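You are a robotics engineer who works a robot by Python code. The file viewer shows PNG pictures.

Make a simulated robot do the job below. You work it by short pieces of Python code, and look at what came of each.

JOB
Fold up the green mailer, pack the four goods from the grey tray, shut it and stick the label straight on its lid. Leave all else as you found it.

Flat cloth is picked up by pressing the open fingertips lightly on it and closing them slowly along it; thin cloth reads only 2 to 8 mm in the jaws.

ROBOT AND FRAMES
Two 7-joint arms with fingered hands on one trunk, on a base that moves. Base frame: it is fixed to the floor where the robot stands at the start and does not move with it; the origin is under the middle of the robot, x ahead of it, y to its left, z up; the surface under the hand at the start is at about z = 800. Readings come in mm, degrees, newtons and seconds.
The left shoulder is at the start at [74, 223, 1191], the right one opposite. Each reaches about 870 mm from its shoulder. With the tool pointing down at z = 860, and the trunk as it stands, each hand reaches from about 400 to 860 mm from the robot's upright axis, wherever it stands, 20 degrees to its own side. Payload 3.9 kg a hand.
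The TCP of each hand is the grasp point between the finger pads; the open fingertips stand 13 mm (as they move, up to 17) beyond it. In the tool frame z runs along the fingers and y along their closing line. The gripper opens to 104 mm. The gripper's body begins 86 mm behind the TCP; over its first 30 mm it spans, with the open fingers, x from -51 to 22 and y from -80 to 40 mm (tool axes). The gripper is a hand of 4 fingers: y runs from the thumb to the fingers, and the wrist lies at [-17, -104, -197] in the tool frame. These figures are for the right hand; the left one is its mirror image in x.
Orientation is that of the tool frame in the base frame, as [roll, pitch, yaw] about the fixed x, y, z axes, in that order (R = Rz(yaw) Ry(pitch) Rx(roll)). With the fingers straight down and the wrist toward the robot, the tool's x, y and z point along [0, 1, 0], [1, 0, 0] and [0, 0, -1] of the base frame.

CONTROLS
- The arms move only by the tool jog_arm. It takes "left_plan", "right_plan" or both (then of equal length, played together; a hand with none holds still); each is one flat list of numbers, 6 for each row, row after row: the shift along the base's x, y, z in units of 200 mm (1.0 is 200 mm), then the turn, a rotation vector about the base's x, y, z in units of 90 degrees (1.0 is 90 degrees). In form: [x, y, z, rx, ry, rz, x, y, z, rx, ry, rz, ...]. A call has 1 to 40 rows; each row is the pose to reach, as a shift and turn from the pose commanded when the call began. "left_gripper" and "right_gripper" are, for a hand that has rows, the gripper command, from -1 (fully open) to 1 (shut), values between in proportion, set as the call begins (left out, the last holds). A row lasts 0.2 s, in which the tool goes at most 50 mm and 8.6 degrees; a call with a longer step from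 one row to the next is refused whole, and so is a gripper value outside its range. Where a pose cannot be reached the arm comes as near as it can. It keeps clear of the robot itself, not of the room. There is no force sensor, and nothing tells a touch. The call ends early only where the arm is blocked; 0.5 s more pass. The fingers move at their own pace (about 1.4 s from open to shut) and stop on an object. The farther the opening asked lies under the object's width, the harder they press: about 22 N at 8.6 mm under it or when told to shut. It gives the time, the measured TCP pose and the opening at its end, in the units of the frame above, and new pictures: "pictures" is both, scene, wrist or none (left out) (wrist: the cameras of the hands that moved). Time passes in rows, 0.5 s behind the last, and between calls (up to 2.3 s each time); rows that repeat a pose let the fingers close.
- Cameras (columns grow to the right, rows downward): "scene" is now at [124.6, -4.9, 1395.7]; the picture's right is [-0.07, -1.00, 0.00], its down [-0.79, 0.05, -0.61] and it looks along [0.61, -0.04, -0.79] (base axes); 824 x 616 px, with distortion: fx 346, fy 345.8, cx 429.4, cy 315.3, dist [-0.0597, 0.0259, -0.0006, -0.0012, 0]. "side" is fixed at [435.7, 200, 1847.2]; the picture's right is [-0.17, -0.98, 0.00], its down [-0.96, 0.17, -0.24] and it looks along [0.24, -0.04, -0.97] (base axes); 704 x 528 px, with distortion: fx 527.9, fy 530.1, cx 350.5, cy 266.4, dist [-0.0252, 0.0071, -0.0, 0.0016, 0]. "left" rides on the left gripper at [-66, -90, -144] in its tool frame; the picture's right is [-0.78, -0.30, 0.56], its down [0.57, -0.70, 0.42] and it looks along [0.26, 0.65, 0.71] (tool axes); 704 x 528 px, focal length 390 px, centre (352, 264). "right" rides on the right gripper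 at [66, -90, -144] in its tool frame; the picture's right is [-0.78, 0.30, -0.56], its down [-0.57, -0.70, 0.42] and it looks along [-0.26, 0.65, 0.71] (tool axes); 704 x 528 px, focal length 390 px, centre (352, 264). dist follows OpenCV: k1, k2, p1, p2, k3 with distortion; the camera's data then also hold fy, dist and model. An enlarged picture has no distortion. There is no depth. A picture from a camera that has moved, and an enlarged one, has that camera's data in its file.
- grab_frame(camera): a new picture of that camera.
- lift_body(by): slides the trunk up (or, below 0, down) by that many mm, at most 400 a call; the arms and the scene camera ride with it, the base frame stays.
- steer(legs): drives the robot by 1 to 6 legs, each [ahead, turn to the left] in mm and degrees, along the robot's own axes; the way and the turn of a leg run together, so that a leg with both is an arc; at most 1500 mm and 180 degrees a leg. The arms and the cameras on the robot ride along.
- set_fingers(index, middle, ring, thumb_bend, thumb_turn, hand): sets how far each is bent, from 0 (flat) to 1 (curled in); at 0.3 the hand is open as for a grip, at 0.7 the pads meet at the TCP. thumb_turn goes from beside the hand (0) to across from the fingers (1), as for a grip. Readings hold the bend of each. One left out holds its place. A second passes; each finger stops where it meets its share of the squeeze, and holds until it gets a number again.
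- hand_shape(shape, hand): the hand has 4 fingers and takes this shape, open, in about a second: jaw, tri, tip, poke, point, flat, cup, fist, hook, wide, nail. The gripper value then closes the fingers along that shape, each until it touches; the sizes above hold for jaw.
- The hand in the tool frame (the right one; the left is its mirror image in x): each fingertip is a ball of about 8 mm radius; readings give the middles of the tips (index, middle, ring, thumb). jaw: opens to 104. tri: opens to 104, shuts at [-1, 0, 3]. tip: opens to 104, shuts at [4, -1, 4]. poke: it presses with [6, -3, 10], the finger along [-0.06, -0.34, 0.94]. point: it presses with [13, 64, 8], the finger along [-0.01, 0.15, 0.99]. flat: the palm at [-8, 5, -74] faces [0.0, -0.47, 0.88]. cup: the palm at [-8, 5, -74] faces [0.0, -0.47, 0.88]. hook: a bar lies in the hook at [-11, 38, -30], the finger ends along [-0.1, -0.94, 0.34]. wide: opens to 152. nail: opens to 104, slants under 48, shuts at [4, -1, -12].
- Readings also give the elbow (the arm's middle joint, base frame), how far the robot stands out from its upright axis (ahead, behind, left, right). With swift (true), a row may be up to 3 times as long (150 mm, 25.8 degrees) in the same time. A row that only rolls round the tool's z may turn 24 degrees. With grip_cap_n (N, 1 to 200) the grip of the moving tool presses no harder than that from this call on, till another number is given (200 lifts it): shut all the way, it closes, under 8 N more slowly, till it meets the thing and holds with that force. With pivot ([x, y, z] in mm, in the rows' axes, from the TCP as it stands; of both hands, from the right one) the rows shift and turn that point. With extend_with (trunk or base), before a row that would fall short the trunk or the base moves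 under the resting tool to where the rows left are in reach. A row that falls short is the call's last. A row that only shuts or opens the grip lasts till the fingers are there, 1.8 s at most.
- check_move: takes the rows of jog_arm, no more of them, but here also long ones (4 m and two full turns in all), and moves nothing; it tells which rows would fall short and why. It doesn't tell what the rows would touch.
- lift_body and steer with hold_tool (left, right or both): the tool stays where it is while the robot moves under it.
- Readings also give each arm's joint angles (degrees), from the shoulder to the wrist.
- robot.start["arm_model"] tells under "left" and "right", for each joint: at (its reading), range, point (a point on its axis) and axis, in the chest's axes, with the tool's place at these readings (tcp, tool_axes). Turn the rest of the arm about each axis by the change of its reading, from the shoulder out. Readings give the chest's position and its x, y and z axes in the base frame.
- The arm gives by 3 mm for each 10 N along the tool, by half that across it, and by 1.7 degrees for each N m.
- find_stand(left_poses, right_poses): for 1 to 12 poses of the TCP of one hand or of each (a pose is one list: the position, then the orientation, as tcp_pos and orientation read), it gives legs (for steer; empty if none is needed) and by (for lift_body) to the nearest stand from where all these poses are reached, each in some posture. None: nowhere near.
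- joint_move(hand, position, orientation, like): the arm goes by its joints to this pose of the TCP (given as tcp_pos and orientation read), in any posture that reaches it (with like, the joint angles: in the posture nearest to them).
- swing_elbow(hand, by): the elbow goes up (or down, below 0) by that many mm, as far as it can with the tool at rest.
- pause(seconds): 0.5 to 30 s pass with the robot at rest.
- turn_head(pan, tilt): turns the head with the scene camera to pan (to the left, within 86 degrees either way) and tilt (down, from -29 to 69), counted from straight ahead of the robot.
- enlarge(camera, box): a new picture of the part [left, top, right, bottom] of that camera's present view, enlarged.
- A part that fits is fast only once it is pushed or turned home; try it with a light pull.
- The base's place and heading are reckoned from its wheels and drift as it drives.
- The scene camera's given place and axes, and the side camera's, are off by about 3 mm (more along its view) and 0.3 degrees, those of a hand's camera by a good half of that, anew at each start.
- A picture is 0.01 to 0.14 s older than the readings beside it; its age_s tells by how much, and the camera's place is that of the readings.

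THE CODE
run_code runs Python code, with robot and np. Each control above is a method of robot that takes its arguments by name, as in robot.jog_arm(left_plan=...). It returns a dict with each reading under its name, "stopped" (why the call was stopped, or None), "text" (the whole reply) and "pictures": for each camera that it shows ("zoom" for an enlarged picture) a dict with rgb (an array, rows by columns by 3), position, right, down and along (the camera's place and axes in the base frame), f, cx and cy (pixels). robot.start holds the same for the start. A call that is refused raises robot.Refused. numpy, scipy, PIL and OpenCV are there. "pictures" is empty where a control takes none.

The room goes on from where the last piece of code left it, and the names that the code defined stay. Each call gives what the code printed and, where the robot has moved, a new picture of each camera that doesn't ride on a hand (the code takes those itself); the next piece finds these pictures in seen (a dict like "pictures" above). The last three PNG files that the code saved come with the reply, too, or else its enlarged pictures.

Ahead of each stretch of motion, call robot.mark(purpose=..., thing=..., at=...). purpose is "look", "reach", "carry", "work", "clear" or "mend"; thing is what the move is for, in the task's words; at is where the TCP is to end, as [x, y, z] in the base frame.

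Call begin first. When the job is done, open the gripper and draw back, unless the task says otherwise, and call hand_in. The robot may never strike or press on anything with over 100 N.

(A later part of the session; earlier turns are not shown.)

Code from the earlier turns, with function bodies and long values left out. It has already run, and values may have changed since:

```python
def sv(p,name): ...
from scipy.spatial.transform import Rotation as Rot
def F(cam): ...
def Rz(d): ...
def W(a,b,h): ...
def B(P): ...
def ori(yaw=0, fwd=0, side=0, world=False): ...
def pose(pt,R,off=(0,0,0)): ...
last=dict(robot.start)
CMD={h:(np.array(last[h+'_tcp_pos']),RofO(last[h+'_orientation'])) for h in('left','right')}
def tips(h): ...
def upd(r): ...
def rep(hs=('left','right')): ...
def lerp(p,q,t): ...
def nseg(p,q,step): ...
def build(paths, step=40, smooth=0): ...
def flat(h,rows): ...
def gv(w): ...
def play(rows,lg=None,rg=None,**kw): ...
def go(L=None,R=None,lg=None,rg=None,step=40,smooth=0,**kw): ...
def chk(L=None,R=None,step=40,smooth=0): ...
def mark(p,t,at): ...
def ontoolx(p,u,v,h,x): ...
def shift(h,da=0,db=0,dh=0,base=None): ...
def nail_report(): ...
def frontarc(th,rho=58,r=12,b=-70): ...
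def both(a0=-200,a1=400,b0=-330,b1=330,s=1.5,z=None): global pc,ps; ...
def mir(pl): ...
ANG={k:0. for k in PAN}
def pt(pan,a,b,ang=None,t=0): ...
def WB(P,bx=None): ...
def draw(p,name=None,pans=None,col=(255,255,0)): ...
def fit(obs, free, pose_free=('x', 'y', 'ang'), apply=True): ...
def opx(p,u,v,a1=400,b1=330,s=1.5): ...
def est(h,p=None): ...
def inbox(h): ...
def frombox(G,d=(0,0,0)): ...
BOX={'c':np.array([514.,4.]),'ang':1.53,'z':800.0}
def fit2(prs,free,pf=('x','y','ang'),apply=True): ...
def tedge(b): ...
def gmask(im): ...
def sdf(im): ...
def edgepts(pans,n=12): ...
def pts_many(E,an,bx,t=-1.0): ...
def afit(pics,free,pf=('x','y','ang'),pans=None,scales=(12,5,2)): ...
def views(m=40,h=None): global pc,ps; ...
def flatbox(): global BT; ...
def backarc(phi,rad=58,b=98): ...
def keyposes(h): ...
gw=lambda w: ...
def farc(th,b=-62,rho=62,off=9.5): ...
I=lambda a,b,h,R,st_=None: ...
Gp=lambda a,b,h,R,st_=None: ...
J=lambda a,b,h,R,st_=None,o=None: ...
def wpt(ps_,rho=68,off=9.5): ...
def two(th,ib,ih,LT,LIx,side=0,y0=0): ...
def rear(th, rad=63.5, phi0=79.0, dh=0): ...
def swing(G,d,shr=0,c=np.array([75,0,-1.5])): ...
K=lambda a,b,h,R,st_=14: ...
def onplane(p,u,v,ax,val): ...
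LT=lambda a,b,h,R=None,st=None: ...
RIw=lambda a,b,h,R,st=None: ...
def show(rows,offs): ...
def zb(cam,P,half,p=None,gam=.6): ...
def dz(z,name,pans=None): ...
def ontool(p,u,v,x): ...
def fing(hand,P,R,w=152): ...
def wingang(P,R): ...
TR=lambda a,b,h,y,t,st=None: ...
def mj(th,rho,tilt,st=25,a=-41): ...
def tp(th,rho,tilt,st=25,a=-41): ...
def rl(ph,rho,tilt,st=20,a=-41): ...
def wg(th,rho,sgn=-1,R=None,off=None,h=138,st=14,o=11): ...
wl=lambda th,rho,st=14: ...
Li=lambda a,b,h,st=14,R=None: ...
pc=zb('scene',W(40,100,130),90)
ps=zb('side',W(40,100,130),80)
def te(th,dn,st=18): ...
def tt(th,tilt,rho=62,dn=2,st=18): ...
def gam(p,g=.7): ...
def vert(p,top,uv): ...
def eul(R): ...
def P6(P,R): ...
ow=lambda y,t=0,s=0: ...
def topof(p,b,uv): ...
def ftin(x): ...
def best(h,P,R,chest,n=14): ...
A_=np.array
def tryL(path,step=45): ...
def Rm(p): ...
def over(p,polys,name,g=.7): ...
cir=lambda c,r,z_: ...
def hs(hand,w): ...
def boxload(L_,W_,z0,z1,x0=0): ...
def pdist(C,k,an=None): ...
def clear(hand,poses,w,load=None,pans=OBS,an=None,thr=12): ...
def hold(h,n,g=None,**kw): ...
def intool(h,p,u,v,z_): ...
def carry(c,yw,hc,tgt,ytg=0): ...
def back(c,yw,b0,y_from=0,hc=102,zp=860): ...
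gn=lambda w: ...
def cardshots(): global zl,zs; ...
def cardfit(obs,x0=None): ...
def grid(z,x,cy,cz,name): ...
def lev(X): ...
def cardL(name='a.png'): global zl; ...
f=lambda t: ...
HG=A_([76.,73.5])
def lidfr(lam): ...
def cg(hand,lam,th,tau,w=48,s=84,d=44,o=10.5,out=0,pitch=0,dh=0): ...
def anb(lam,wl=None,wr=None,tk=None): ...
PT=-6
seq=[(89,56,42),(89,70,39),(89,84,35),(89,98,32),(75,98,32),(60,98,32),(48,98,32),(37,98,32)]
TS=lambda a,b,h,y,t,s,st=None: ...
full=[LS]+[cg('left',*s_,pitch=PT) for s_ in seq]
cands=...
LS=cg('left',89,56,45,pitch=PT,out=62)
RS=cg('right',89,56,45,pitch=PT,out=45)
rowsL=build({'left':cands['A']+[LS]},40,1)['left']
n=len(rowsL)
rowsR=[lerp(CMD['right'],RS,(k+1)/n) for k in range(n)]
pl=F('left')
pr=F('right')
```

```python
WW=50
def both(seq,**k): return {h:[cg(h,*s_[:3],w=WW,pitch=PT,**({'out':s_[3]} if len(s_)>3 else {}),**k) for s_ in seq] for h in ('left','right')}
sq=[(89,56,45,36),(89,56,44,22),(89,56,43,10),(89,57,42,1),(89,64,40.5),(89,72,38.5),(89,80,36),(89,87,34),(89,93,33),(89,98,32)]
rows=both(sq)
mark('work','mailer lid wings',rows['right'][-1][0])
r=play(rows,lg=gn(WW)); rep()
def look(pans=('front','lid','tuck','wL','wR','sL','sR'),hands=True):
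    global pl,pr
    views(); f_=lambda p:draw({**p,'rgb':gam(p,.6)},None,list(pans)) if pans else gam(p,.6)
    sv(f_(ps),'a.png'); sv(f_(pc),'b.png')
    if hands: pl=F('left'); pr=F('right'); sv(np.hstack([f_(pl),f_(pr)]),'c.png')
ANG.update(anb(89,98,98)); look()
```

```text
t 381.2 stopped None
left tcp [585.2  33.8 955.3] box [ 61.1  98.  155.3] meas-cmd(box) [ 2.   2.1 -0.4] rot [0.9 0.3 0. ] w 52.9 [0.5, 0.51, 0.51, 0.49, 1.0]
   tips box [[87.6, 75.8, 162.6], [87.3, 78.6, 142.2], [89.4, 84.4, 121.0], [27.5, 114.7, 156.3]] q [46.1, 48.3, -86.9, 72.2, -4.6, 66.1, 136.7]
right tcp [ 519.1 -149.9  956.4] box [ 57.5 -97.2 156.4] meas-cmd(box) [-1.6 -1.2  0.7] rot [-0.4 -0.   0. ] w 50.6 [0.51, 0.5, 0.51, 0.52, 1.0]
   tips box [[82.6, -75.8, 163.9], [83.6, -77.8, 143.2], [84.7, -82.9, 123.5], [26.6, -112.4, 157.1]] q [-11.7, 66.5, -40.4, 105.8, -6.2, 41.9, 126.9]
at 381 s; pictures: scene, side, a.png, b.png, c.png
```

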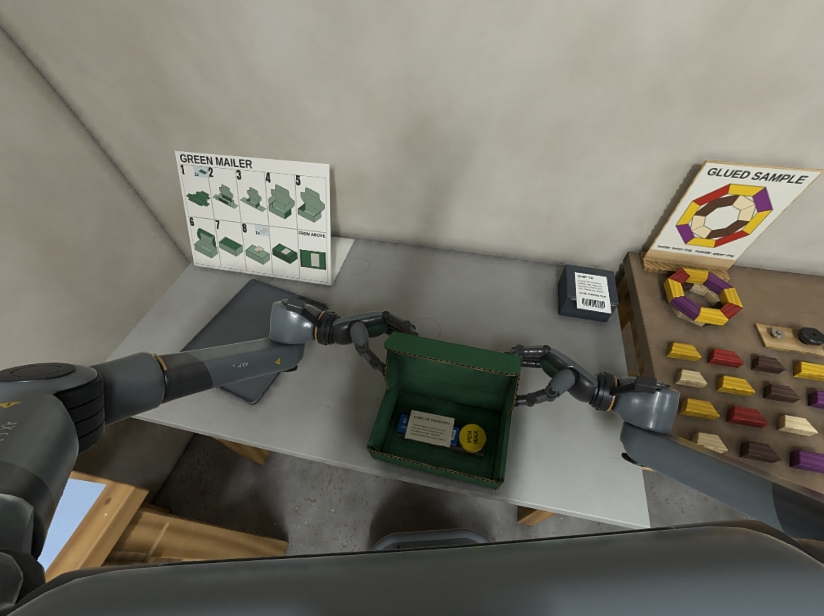

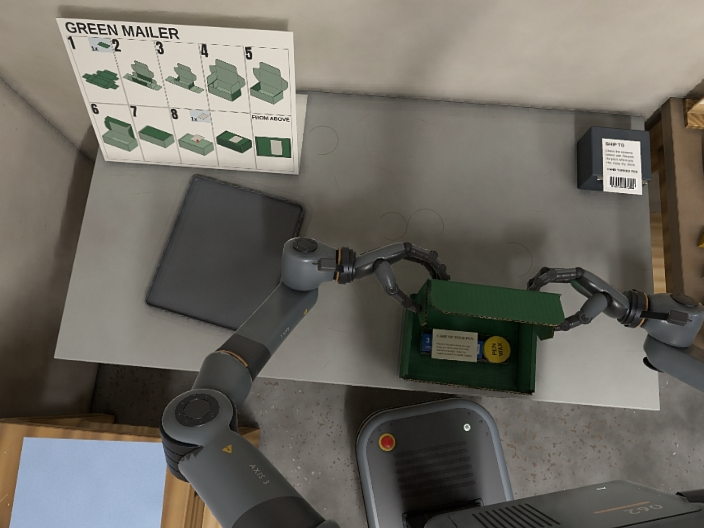

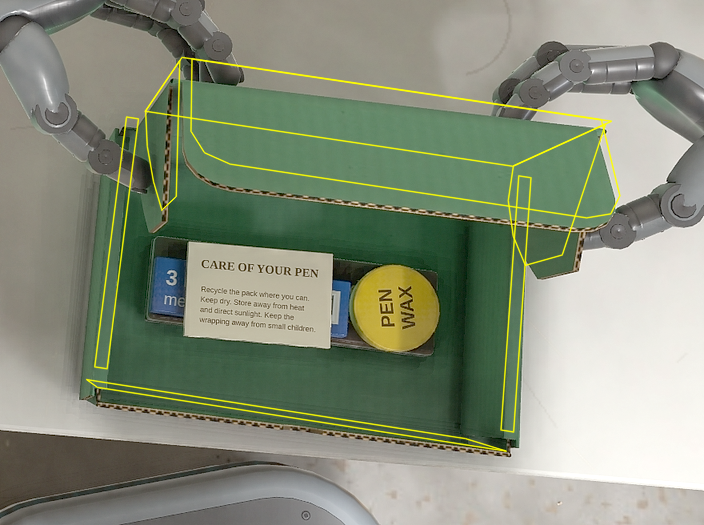

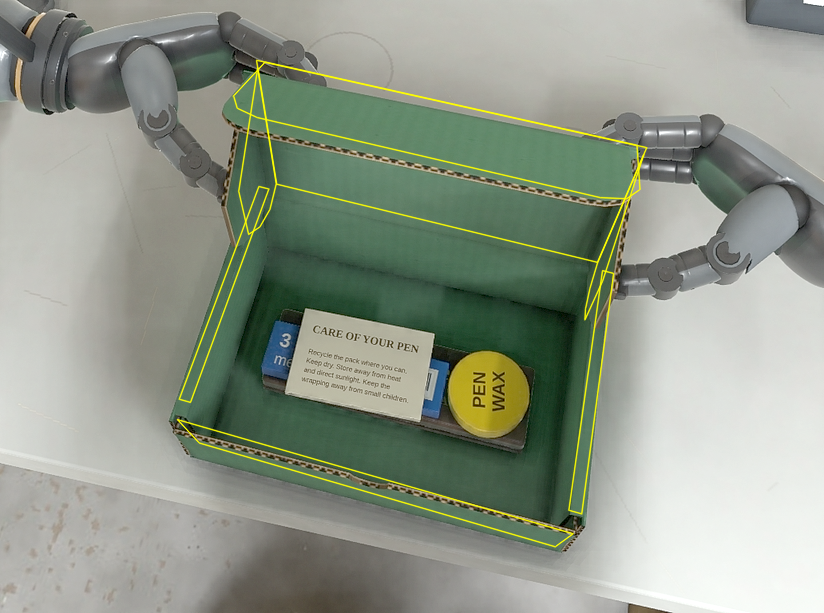

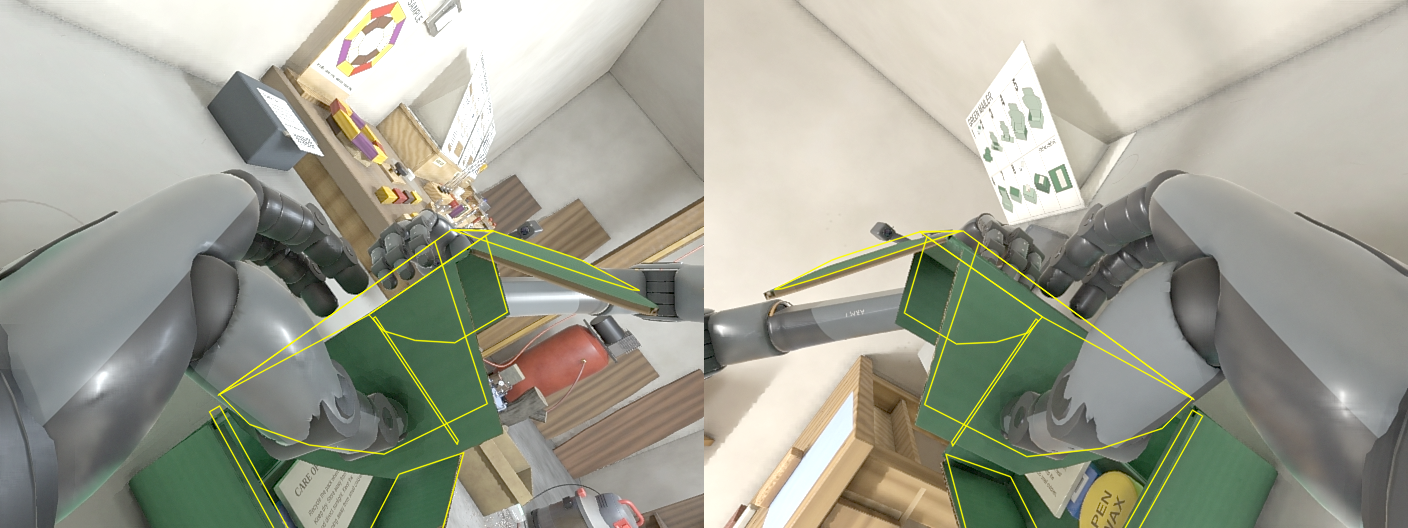

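```python
ANG['wL']=ANG['wR']=90
fit([(ps,84,398,'oL',-76,193),(ps,518,446,'oR',-76,-193),(ps,100,406,'front',-150.5,114,-150.5,-114),(ps,500,455,'front',-150.5,114,-150.5,-114),
     (ps,175,79,'lid',295.5,106.5),(ps,605,127,'lid',295.5,-106.5),(pc,246,77,'lid',295.5,106.5),(pc,637,151,'lid',295.5,-106.5),
     (ps,165,226,'wL',266,172),(ps,578,270,'wR',266,-172),(ps,538,278,'wR',212,-172),(pc,233,246,'wL',212,172),(pc,596,338,'wR',212,-172),
     (pl,501,434,'wL',266,172),(pl,389,477,'wL',212,172),(pr,916-704,428,'wR',266,-172),(pr,1026-704,474,'wR',212,-172),(pl,655,311,'tuck',365,83),(pr,769-704,296,'tuck',365,-83)],['lid','wL','wR','tuck'])
look(); rep()
```

```text
fit [489.1 -35.9] {'ang': np.float64(-17.06), 'z': 800.0, 'pitch': 0, 'roll': 0} {'lid': np.float64(3.1), 'wL': np.float64(95.3), 'wR': np.float64(89.8), 'tuck': np.float64(53.8)} rms 2.3
t 381.2 stopped None
left tcp [585.2  33.8 955.3] box [ 71.4  94.8 155.3] meas-cmd(box) [ 2.   2.1 -0.4] rot [0.9 0.3 0. ] w 52.9 [0.5, 0.51, 0.51, 0.49, 1.0]
   tips box [[97.2, 71.7, 162.6], [97.0, 74.6, 142.2], [99.3, 80.3, 121.0], [38.3, 112.4, 156.3]] q [46.1, 48.3, -86.9, 72.2, -4.6, 66.1, 136.7]
right tcp [ 519.1 -149.9  956.4] box [  62.1 -100.2  156.4] meas-cmd(box) [-1.6 -1.2  0.7] rot [-0.4 -0.   0. ] w 50.6 [0.51, 0.5, 0.51, 0.52, 1.0]
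   tips box [[87.7, -79.6, 163.9], [88.7, -81.7, 143.2], [89.6, -86.8, 123.5], [30.7, -114.5, 157.1]] q [-11.7, 66.5, -40.4, 105.8, -6.2, 41.9, 126.9]
at 381 s; pictures: a.png, b.png, c.png
```

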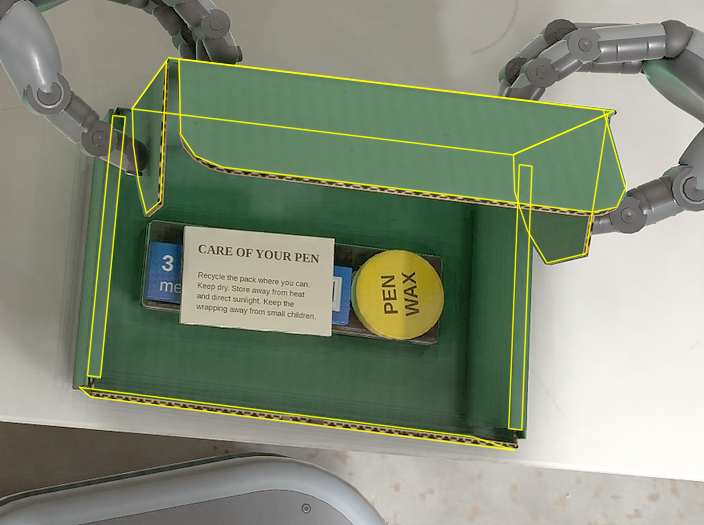

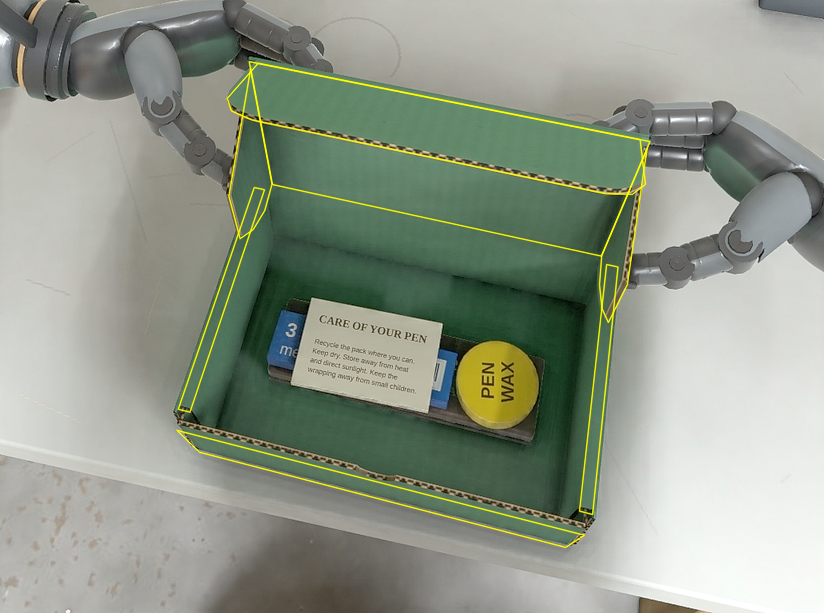

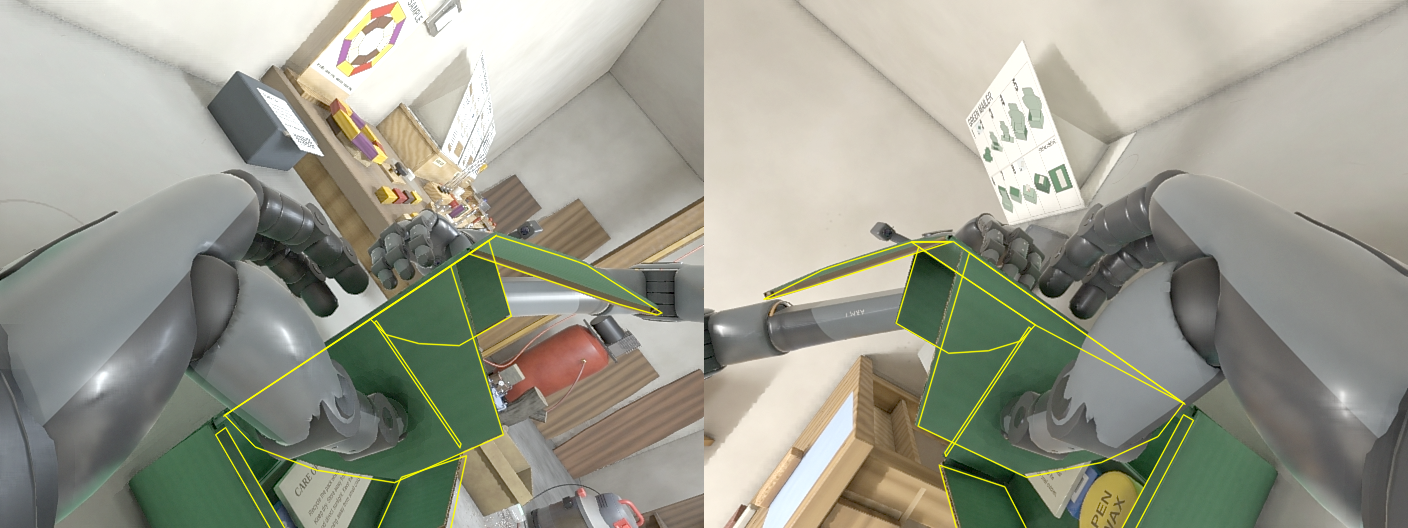

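```python
def swing(p,dl,db=0):
    ax=Rz(BOX['ang'])@A_([0,1.,0]); o=W(HG[0],0,HG[1]); Q=Rot.from_rotvec(-ax*np.radians(dl)).as_matrix()
    return (o+Q@(p[0]-o)+ax*db,Q@p[1])
bL,bR=CMD['left'],CMD['right']
st=[(0,.55),(1,1),(5,1),(11,1),(17,1),(22,1)]
rows={'left':[swing(bL,dl,-3.5*f_) for dl,f_ in st],'right':[swing(bR,dl,7*f_) for dl,f_ in st]}
print([B(p[0]).round(0) for p in rows['left']])
mark('work','mailer lid',rows['right'][-1][0])
r=play(rows); rep()
ANG.update(anb(66.7,99,98)); look()
```

```text
[array([ 69.,  91., 156.]), array([ 68.,  89., 156.]), array([ 62.,  89., 155.]), array([ 54.,  89., 153.]), array([ 46.,  89., 150.]), array([ 39.,  89., 147.])]
t 383.1 stopped None
left tcp [553.6  38.6 946.3] box [ 39.8  90.1 146.3] meas-cmd(box) [ 0.7  0.9 -0.9] rot [0.8 0.4 0.4] w 50.8 [0.5, 0.51, 0.51, 0.5, 1.0]
   tips box [[61.0, 67.1, 162.8], [68.4, 69.9, 143.8], [78.5, 75.6, 125.0], [11.3, 105.8, 136.5]] q [38.5, 52.8, -80.1, 80.7, -8.3, 62.3, 115.2]
right tcp [ 495.7 -134.7  946.7] box [ 35.3 -92.5 146.7] meas-cmd(box) [ 1.4 -0.5  1.6] rot [-0.1  0.2 -0.5] w 51.0 [0.5, 0.5, 0.51, 0.5, 1.0]
   tips box [[57.9, -71.2, 163.8], [65.0, -74.1, 144.4], [73.1, -79.3, 126.4], [5.8, -106.7, 135.7]] q [-20.1, 59.6, -33.9, 107.8, -12.9, 42.1, 106.2]
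at 383 s; pictures: scene, side, a.png, b.png, c.png
```

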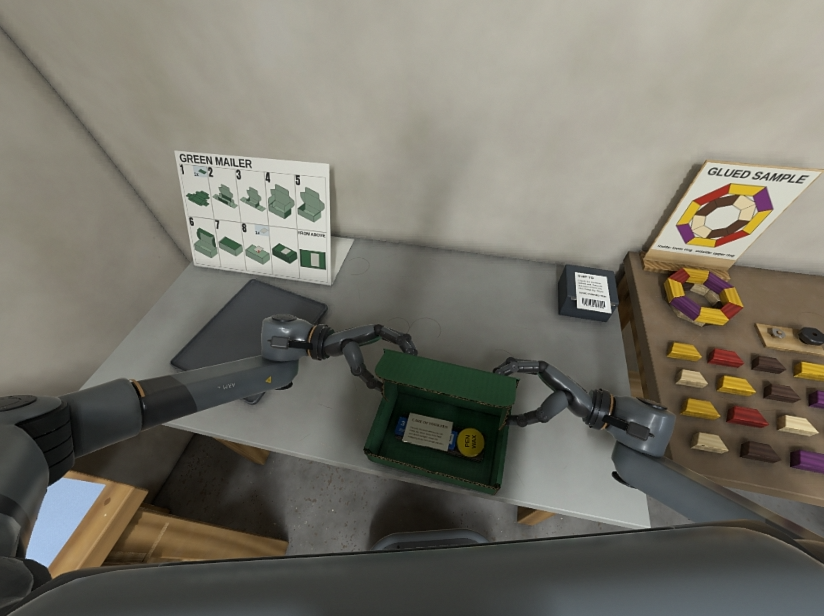

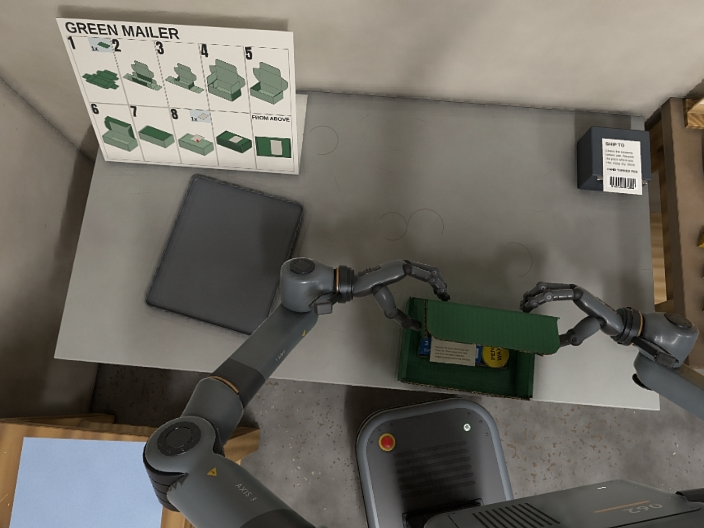

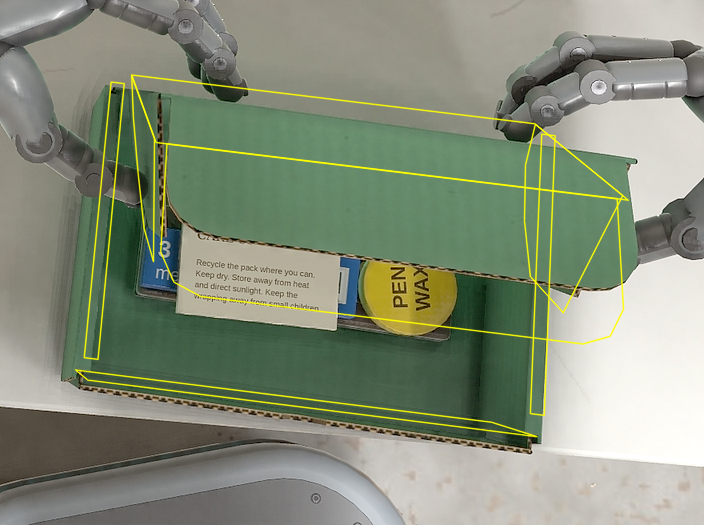

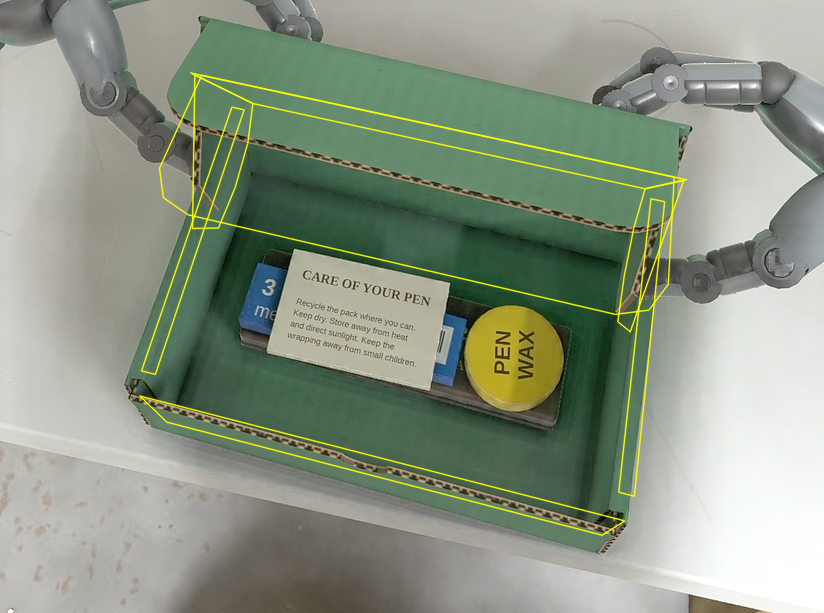

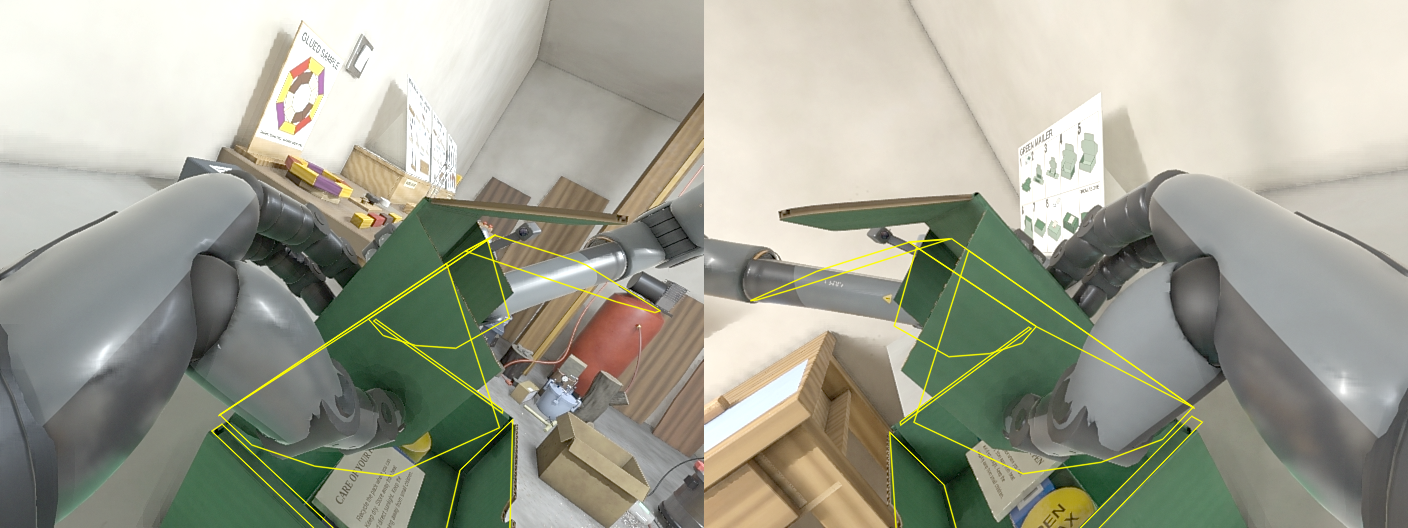

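```python
ANG.update(anb(79,99,98))
fit([(ps,65,379,'oL',-76,193),(ps,541,443,'oR',-76,-193),(ps,100,391,'front',-150.5,114,-150.5,-114),(ps,500,447,'front',-150.5,114,-150.5,-114),
     (ps,159,95,'lid',295.5,106.5),(ps,636,160,'lid',295.5,-106.5),(pc,201,18,'lid',295.5,106.5),(pc,690,128,'lid',295.5,-106.5),
     (ps,163,237,'wL',266,172),(ps,577,294,'wR',266,-172),(pc,218,210,'wL',212,172),(pc,620,311,'wR',212,-172),
     (pl,506,369,'wL',266,172),(pl,428,199,'lid',295.5,106.5),(pr,902-704,375,'wR',266,-172),(pr,977-704,194,'lid',295.5,-106.5),(pl,626,219,'tuck',365,83),(pr,782-704,215,'tuck',365,-83)],['lid','wL','wR','tuck'])
look(); rep()
def lidc(P):
    lam=180-ANG['back']-ANG['lid']; u,m=lidfr(lam); X=B(P)-A_([HG[0],0,HG[1]]); return np.stack([X@u,X@m,X[...,1]],-1).round(1)
print('lam',180-ANG['back']-ANG['lid'],lidc(tips('left')),lidc(tips('right')))
for a_,b_ in ((-75,117),(-75,-117)):
    Q=W(a_,b_,0); print(Q.round(0),'to edge',((Q[0]-403-.264*Q[1])*.967).round(0))
```

```text
fit [482.1 -31.2] {'ang': np.float64(-17.95), 'z': 800.0, 'pitch': 0, 'roll': 0} {'lid': np.float64(13.7), 'wL': np.float64(102.0), 'wR': np.float64(96.2), 'tuck': np.float64(53.4)} rms 2.1
t 383.1 stopped None
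left tcp [553.6  38.6 946.3] box [ 46.5  88.5 146.3] meas-cmd(box) [ 0.7  0.9 -0.9] rot [0.8 0.4 0.4] w 50.8 [0.5, 0.51, 0.51, 0.5, 1.0]
   tips box [[68.1, 65.8, 162.8], [75.5, 68.7, 143.8], [85.5, 74.6, 125.0], [17.8, 103.7, 136.5]] q [38.5, 52.8, -80.1, 80.7, -8.3, 62.3, 115.2]
right tcp [ 495.7 -134.7  946.7] box [ 44.8 -94.3 146.7] meas-cmd(box) [ 1.4 -0.5  1.6] rot [-0.1  0.2 -0.5] w 51.0 [0.5, 0.5, 0.51, 0.5, 1.0]
   tips box [[67.1, -72.6, 163.8], [74.3, -75.4, 144.4], [82.5, -80.4, 126.4], [15.6, -108.8, 135.7]] q [-20.1, 59.6, -33.9, 107.8, -12.9, 42.1, 106.2]
lam 78.0608664690759 [[ 89.   10.8  65.8]
 [ 68.8  14.   68.7]
 [ 48.4  19.9  74.6]
 [ 73.6 -43.9 103.7]] [[  90.2   10.   -72.6]
 [  69.7   13.   -75.4]
 [  50.5   17.3  -80.4]
 [  73.3  -46.2 -108.8]]
[447. 103. 800.] to edge 16.0
[ 375. -119.  800.] to edge 3.0
at 383 s; pictures: a.png, b.png, c.png
```

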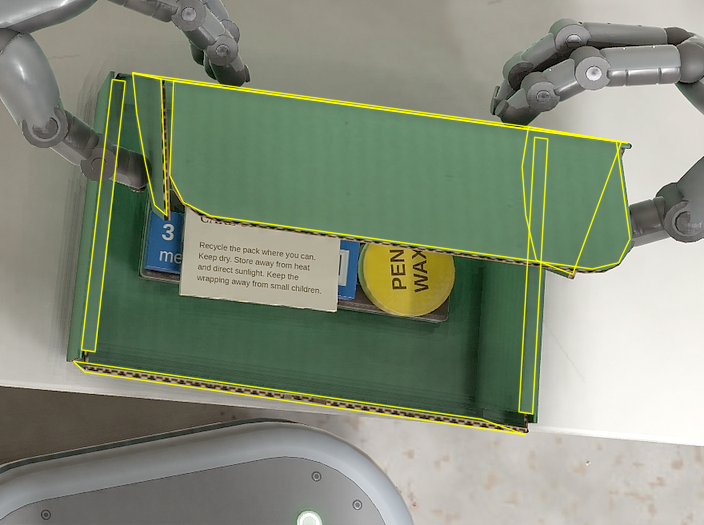

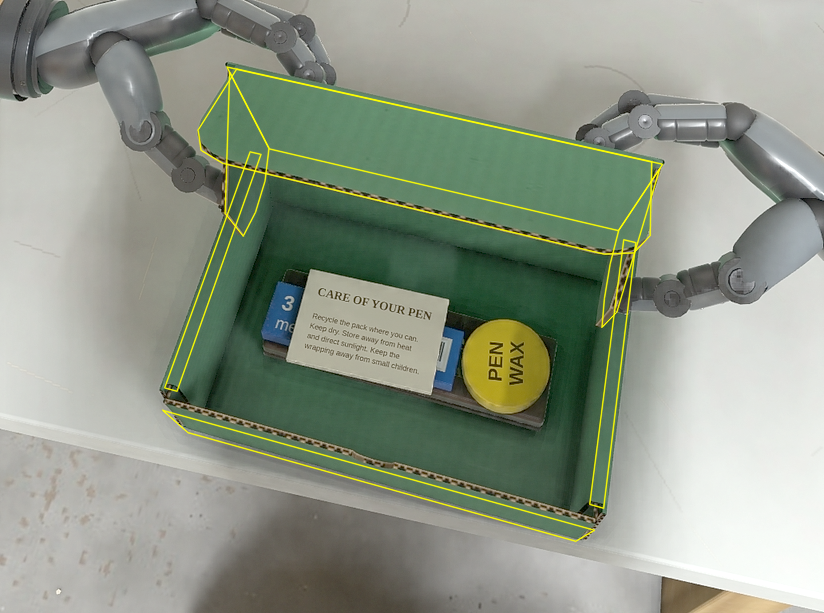

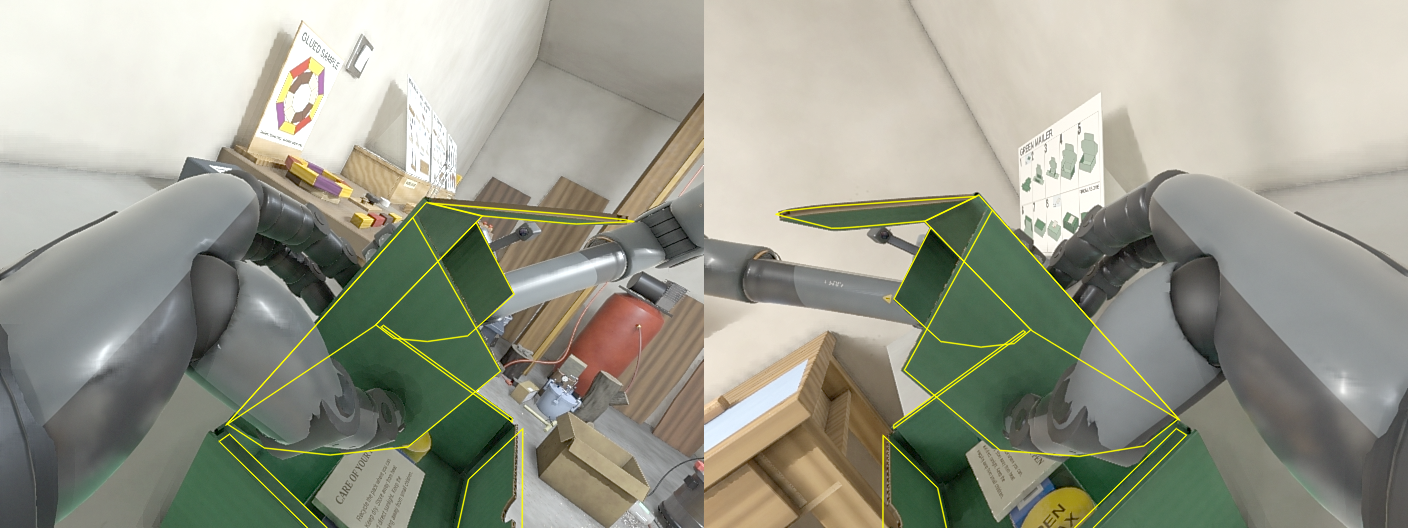

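```python
def lidmove(h,base,lam0,lam,ds=0,lag=0,db=0,dm=0,tip=None):
    tip=A_(last[h+'_fingertips'][0]) if tip is None else tip
    P,R=swing(base,lam0-lam,db); X=P+R@tip; u,m=lidfr(lam); X=X+Rz(BOX['ang'])@(u*ds+m*dm)
    ax=Rz(BOX['ang'])@A_([0,1.,0]); R=Rot.from_rotvec(ax*np.radians(lag)).as_matrix()@R
    return pose(X,R,tip)
bL,bR=CMD['left'],CMD['right']; lam0=78
st=[(76,-1.5,0),(72,-3,0),(67,-4,0),(62,-4.5,1.5),(58,-4.5,3)]
rows={h:[lidmove(h,b_,lam0,*s_) for s_ in st] for h,b_ in (('left',bL),('right',bR))}
r=play(rows); rep()
ANG.update(anb(58)); look()
```

```text
t 385.4 stopped None
left tcp [531.3  46.5 928.5] box [ 22.9  89.1 128.5] meas-cmd(box) [-0.8  1.5 -0.9] rot [0.8 0.6 0.6] w 50.2 [0.51, 0.51, 0.51, 0.52, 1.0]
   tips box [[37.7, 66.7, 149.5], [51.4, 69.4, 134.4], [66.3, 75.2, 119.4], [-1.8, 104.3, 110.8]] q [31.9, 53.7, -75.6, 83.4, -11.0, 62.2, 97.4]
right tcp [ 474.4 -127.6  928.6] box [ 22.4 -94.1 128.6] meas-cmd(box) [ 0.3 -0.3  2. ] rot [-0.1  0.1 -0.2] w 49.6 [0.51, 0.5, 0.51, 0.5, 1.0]
   tips box [[36.6, -72.7, 151.7], [51.2, -75.1, 135.0], [64.2, -80.0, 120.3], [-2.3, -108.8, 109.5]] q [-25.0, 54.1, -31.2, 106.8, -18.0, 45.3, 89.1]
at 385 s; pictures: scene, side, a.png, b.png, c.png
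```

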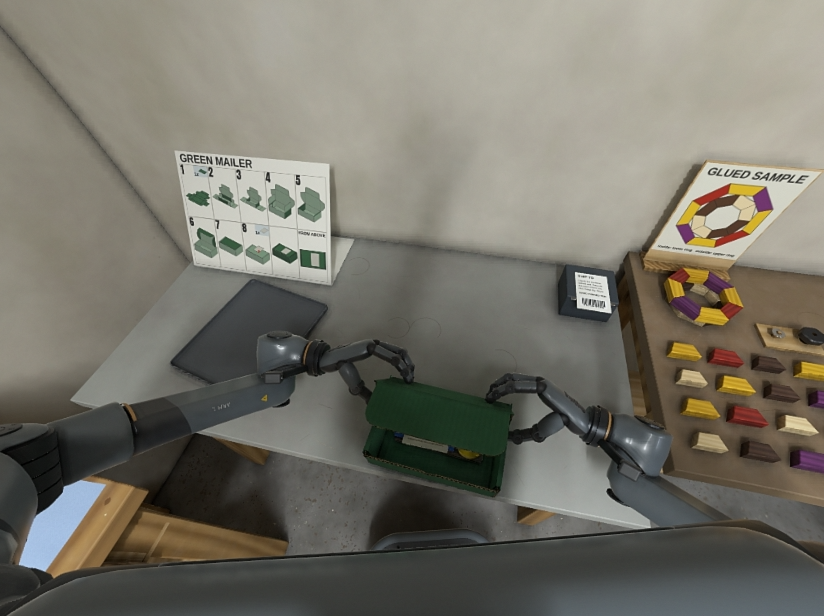

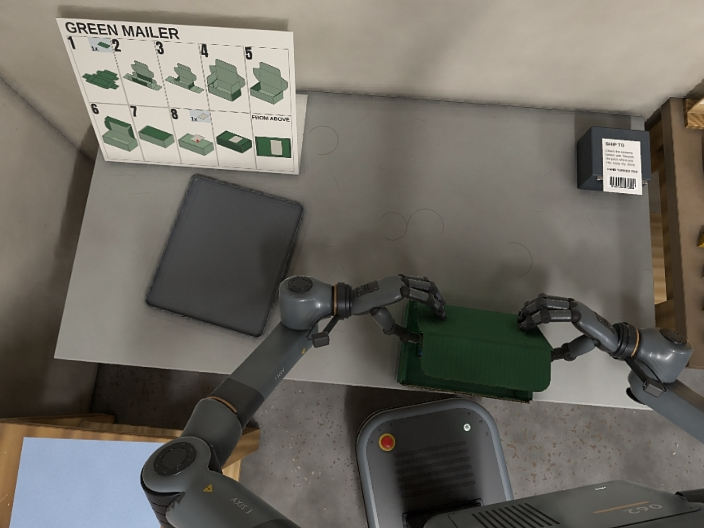

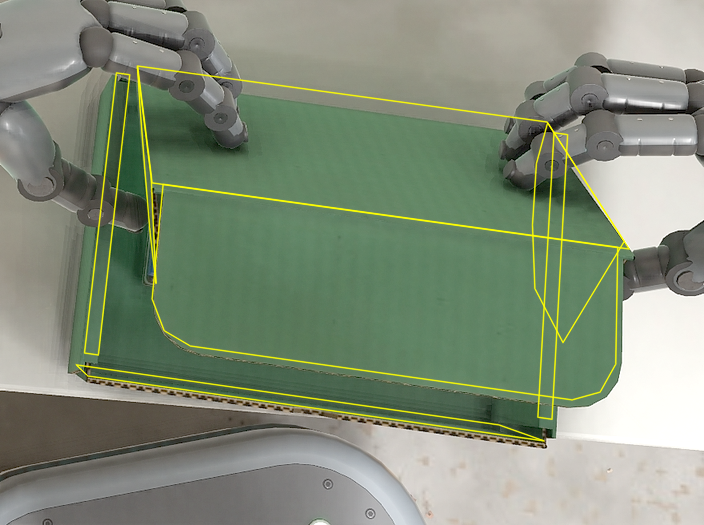

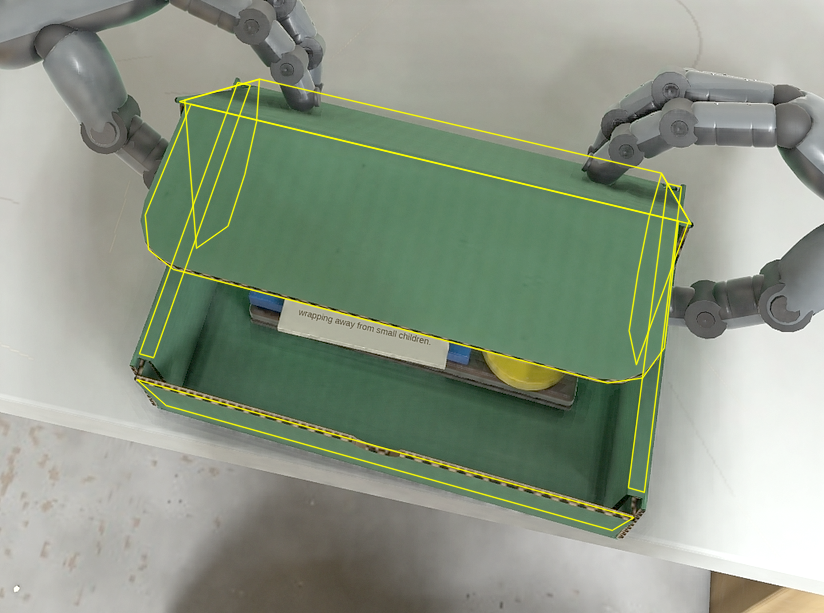

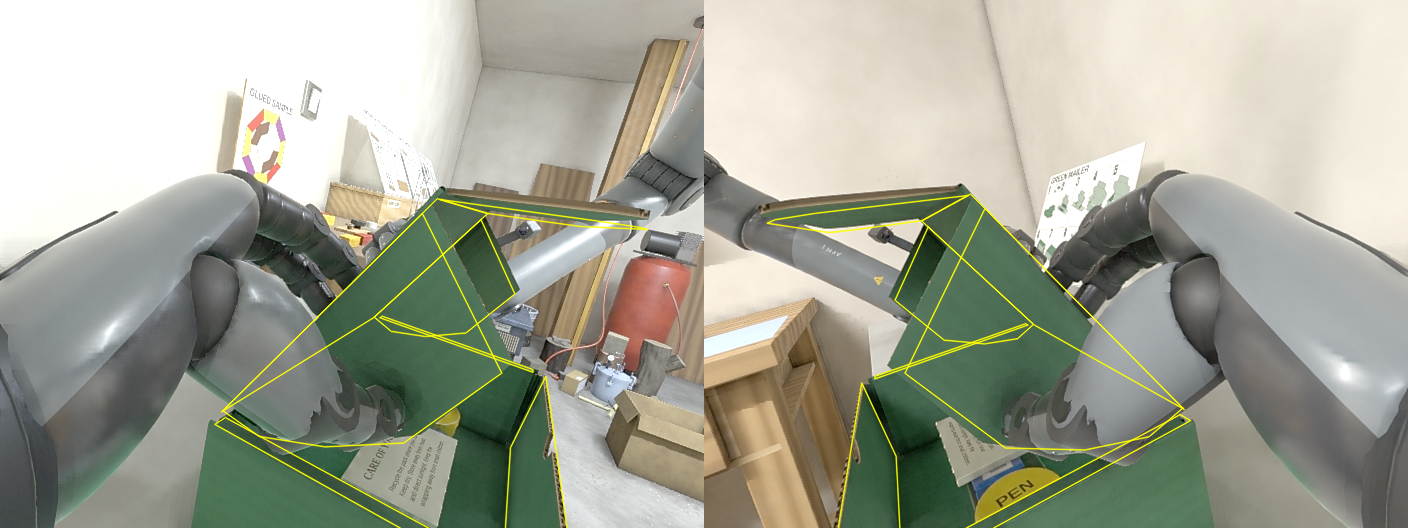

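```python
fit([(ps,71,372,'oL',-76,193),(ps,556,437,'oR',-76,-193),(ps,110,384,'front',-150.5,114,-150.5,-114),(ps,500,439,'front',-150.5,114,-150.5,-114),
     (ps,153,183,'lid',295.5,106.5),(ps,633,252,'lid',295.5,-106.5),(pc,177,98,'lid',295.5,106.5),(pc,692,224,'lid',295.5,-106.5),(ps,380,112,'lid',150,106.5,150,-106.5),(pc,450,131,'lid',150,106.5,150,-106.5),
     (pl,510,352,'wL',266,172),(pl,441,189,'lid',295.5,106.5),(pr,888-704,362,'wR',266,-172),(pr,962-704,187,'lid',295.5,-106.5),(pl,646,214,'tuck',365,83),(pr,763-704,210,'tuck',365,-83),(pl,540,373,'oL',-76,193)],['back','lid','wL','wR','tuck'])
look(); 
lam=180-ANG['back']-ANG['lid']; hg=pt('lid',150,0); print('lam',lam,'hinge',hg,lidc(tips('left')),lidc(tips('right')),B(tips('left')).round(1),B(tips('right')).round(1))
for a_,b_ in ((-75,117),(-75,-117)):
    Q=W(a_,b_,0); print(Q.round(0),'to edge',((Q[0]-403-.264*Q[1])*.967).round(0))
```

```text
fit [482.1 -35.7] {'ang': np.float64(-18.7), 'z': 800.0, 'pitch': 0, 'roll': 0} {'back': np.float64(93.9), 'lid': np.float64(25.7), 'wL': np.float64(107.7), 'wR': np.float64(101.0), 'tuck': np.float64(54.2)} rms 18.6
lam 60.40114489363421 hinge [69.90746863  0.         74.82690776] [[ 86.2   2.2  71.5]
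 [ 66.3   6.6  74.3]
 [ 45.8  12.1  80.3]
 [ 72.2 -51.7 108.6]] [[  87.7    3.9  -68. ]
 [  66.     8.4  -70.1]
 [  46.7   12.5  -74.9]
 [  70.   -50.3 -104.5]] [[ 35.4  71.5 149.5]
 [ 49.   74.3 134.4]
 [ 63.9  80.3 119.4]
 [ -4.6 108.6 110.8]] [[  36.1  -68.   151.7]
 [  50.7  -70.1  135. ]
 [  63.8  -74.9  120.3]
 [  -2.3 -104.5  109.5]]
[449.  99. 800.] to edge 19.0
[ 374. -123.  800.] to edge 3.0
at 385 s; pictures: a.png, b.png, c.png
```

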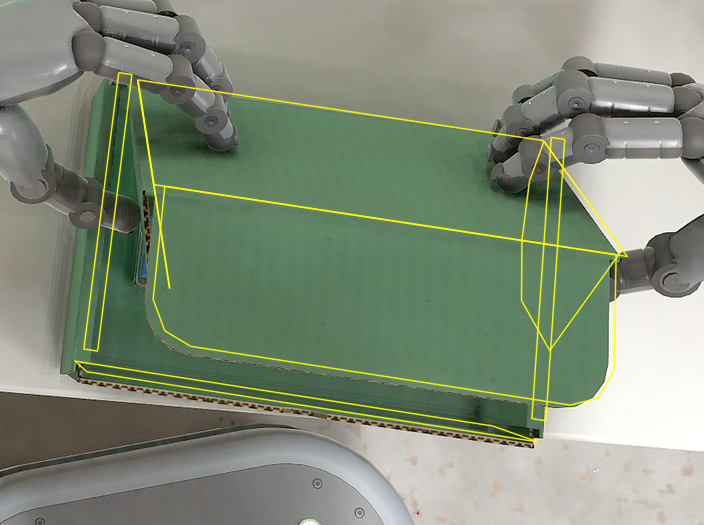

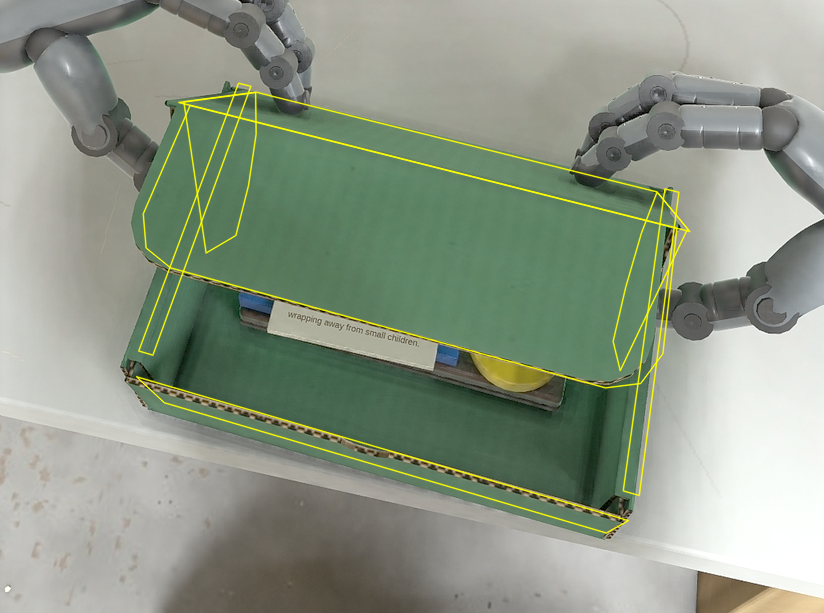

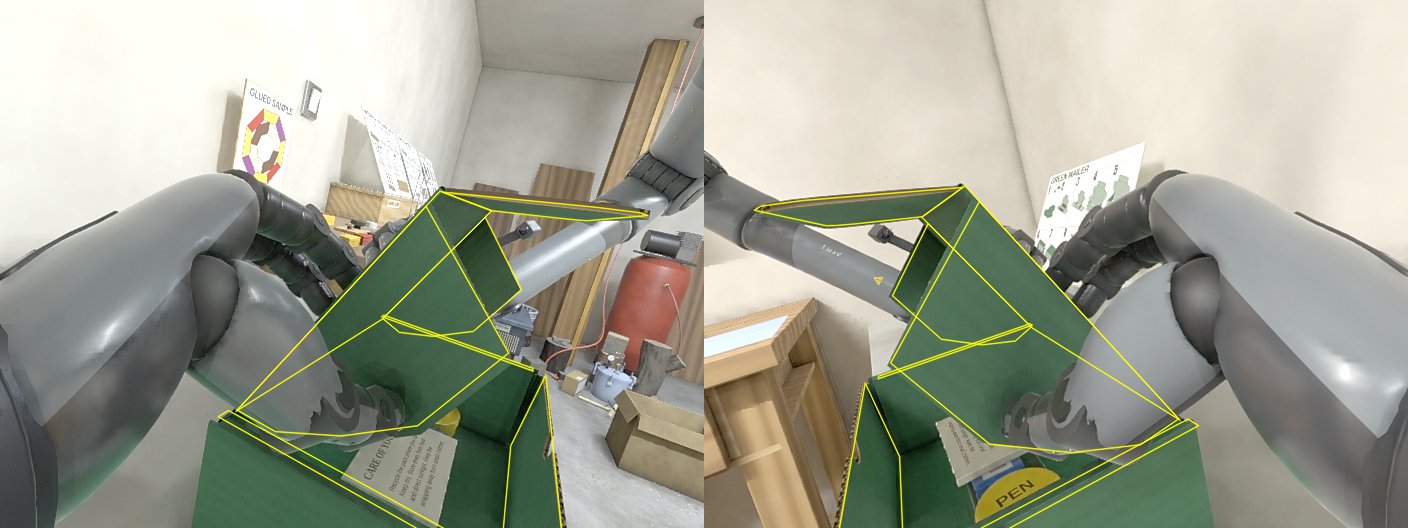

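```python
fit([(ps,62,373,'oL',-76,193),(ps,543,437,'oR',-76,-193),(ps,110,385,'front',-150.5,114,-150.5,-114),(ps,500,440,'front',-150.5,114,-150.5,-114),
     (ps,145,187,'lid',295.5,106.5),(ps,618,254,'lid',295.5,-106.5),(pc,167,103,'lid',295.5,106.5),(pc,680,227,'lid',295.5,-106.5),(ps,380,116,'lid',150,106.5,150,-106.5),(pc,450,139,'lid',150,106.5,150,-106.5),
     (pl,510,352,'wL',266,172),(pl,441,189,'lid',295.5,106.5),(pr,888-704,362,'wR',266,-172),(pr,962-704,187,'lid',295.5,-106.5),(pl,646,214,'tuck',365,83),(pr,763-704,210,'tuck',365,-83),(pl,208,420,'oL',76,193),(pr,1194-704,421,'oR',76,-193)],['back','lid','wL','wR','tuck'])
look(); 
lam=180-ANG['back']-ANG['lid']; hg=pt('lid',150,0); HG[0]=hg[0]; print('lam',lam,'hinge',hg,lidc(tips('left')),lidc(tips('right')),B(tips('left')).round(1),B(tips('right')).round(1))
for a_,b_ in ((-75,117),(-75,-117)):
    Q=W(a_,b_,0); print(Q.round(0),'to edge',((Q[0]-403-.264*Q[1])*.967).round(0))
```

```text
fit [479.2 -30. ] {'ang': np.float64(-18.19), 'z': 800.0, 'pitch': 0, 'roll': 0} {'back': np.float64(90.7), 'lid': np.float64(28.9), 'wL': np.float64(110.0), 'wR': np.float64(97.5), 'tuck': np.float64(54.4)} rms 2.1
lam 60.475312051871505 hinge [74.11777379  0.         74.994811  ] [[ 82.7   8.3  66.7]
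 [ 62.8  12.7  69.3]
 [ 42.3  18.3  75.2]
 [ 68.5 -45.3 104.1]] [[  84.9    8.9  -72.8]
 [  63.1   13.3  -75.1]
 [  43.8   17.5  -80. ]
 [  67.2  -45.6 -109. ]] [[ 40.6  66.7 149.5]
 [ 54.2  69.3 134.4]
 [ 69.2  75.2 119.4]
 [  0.9 104.1 110.8]] [[  40.   -72.8  151.7]
 [  54.6  -75.1  135. ]
 [  67.7  -80.   120.3]
 [   1.4 -109.   109.5]]
[444. 105. 800.] to edge 13.0
[ 371. -118.  800.] to edge -0.0
at 385 s; pictures: a.png, b.png, c.png
```

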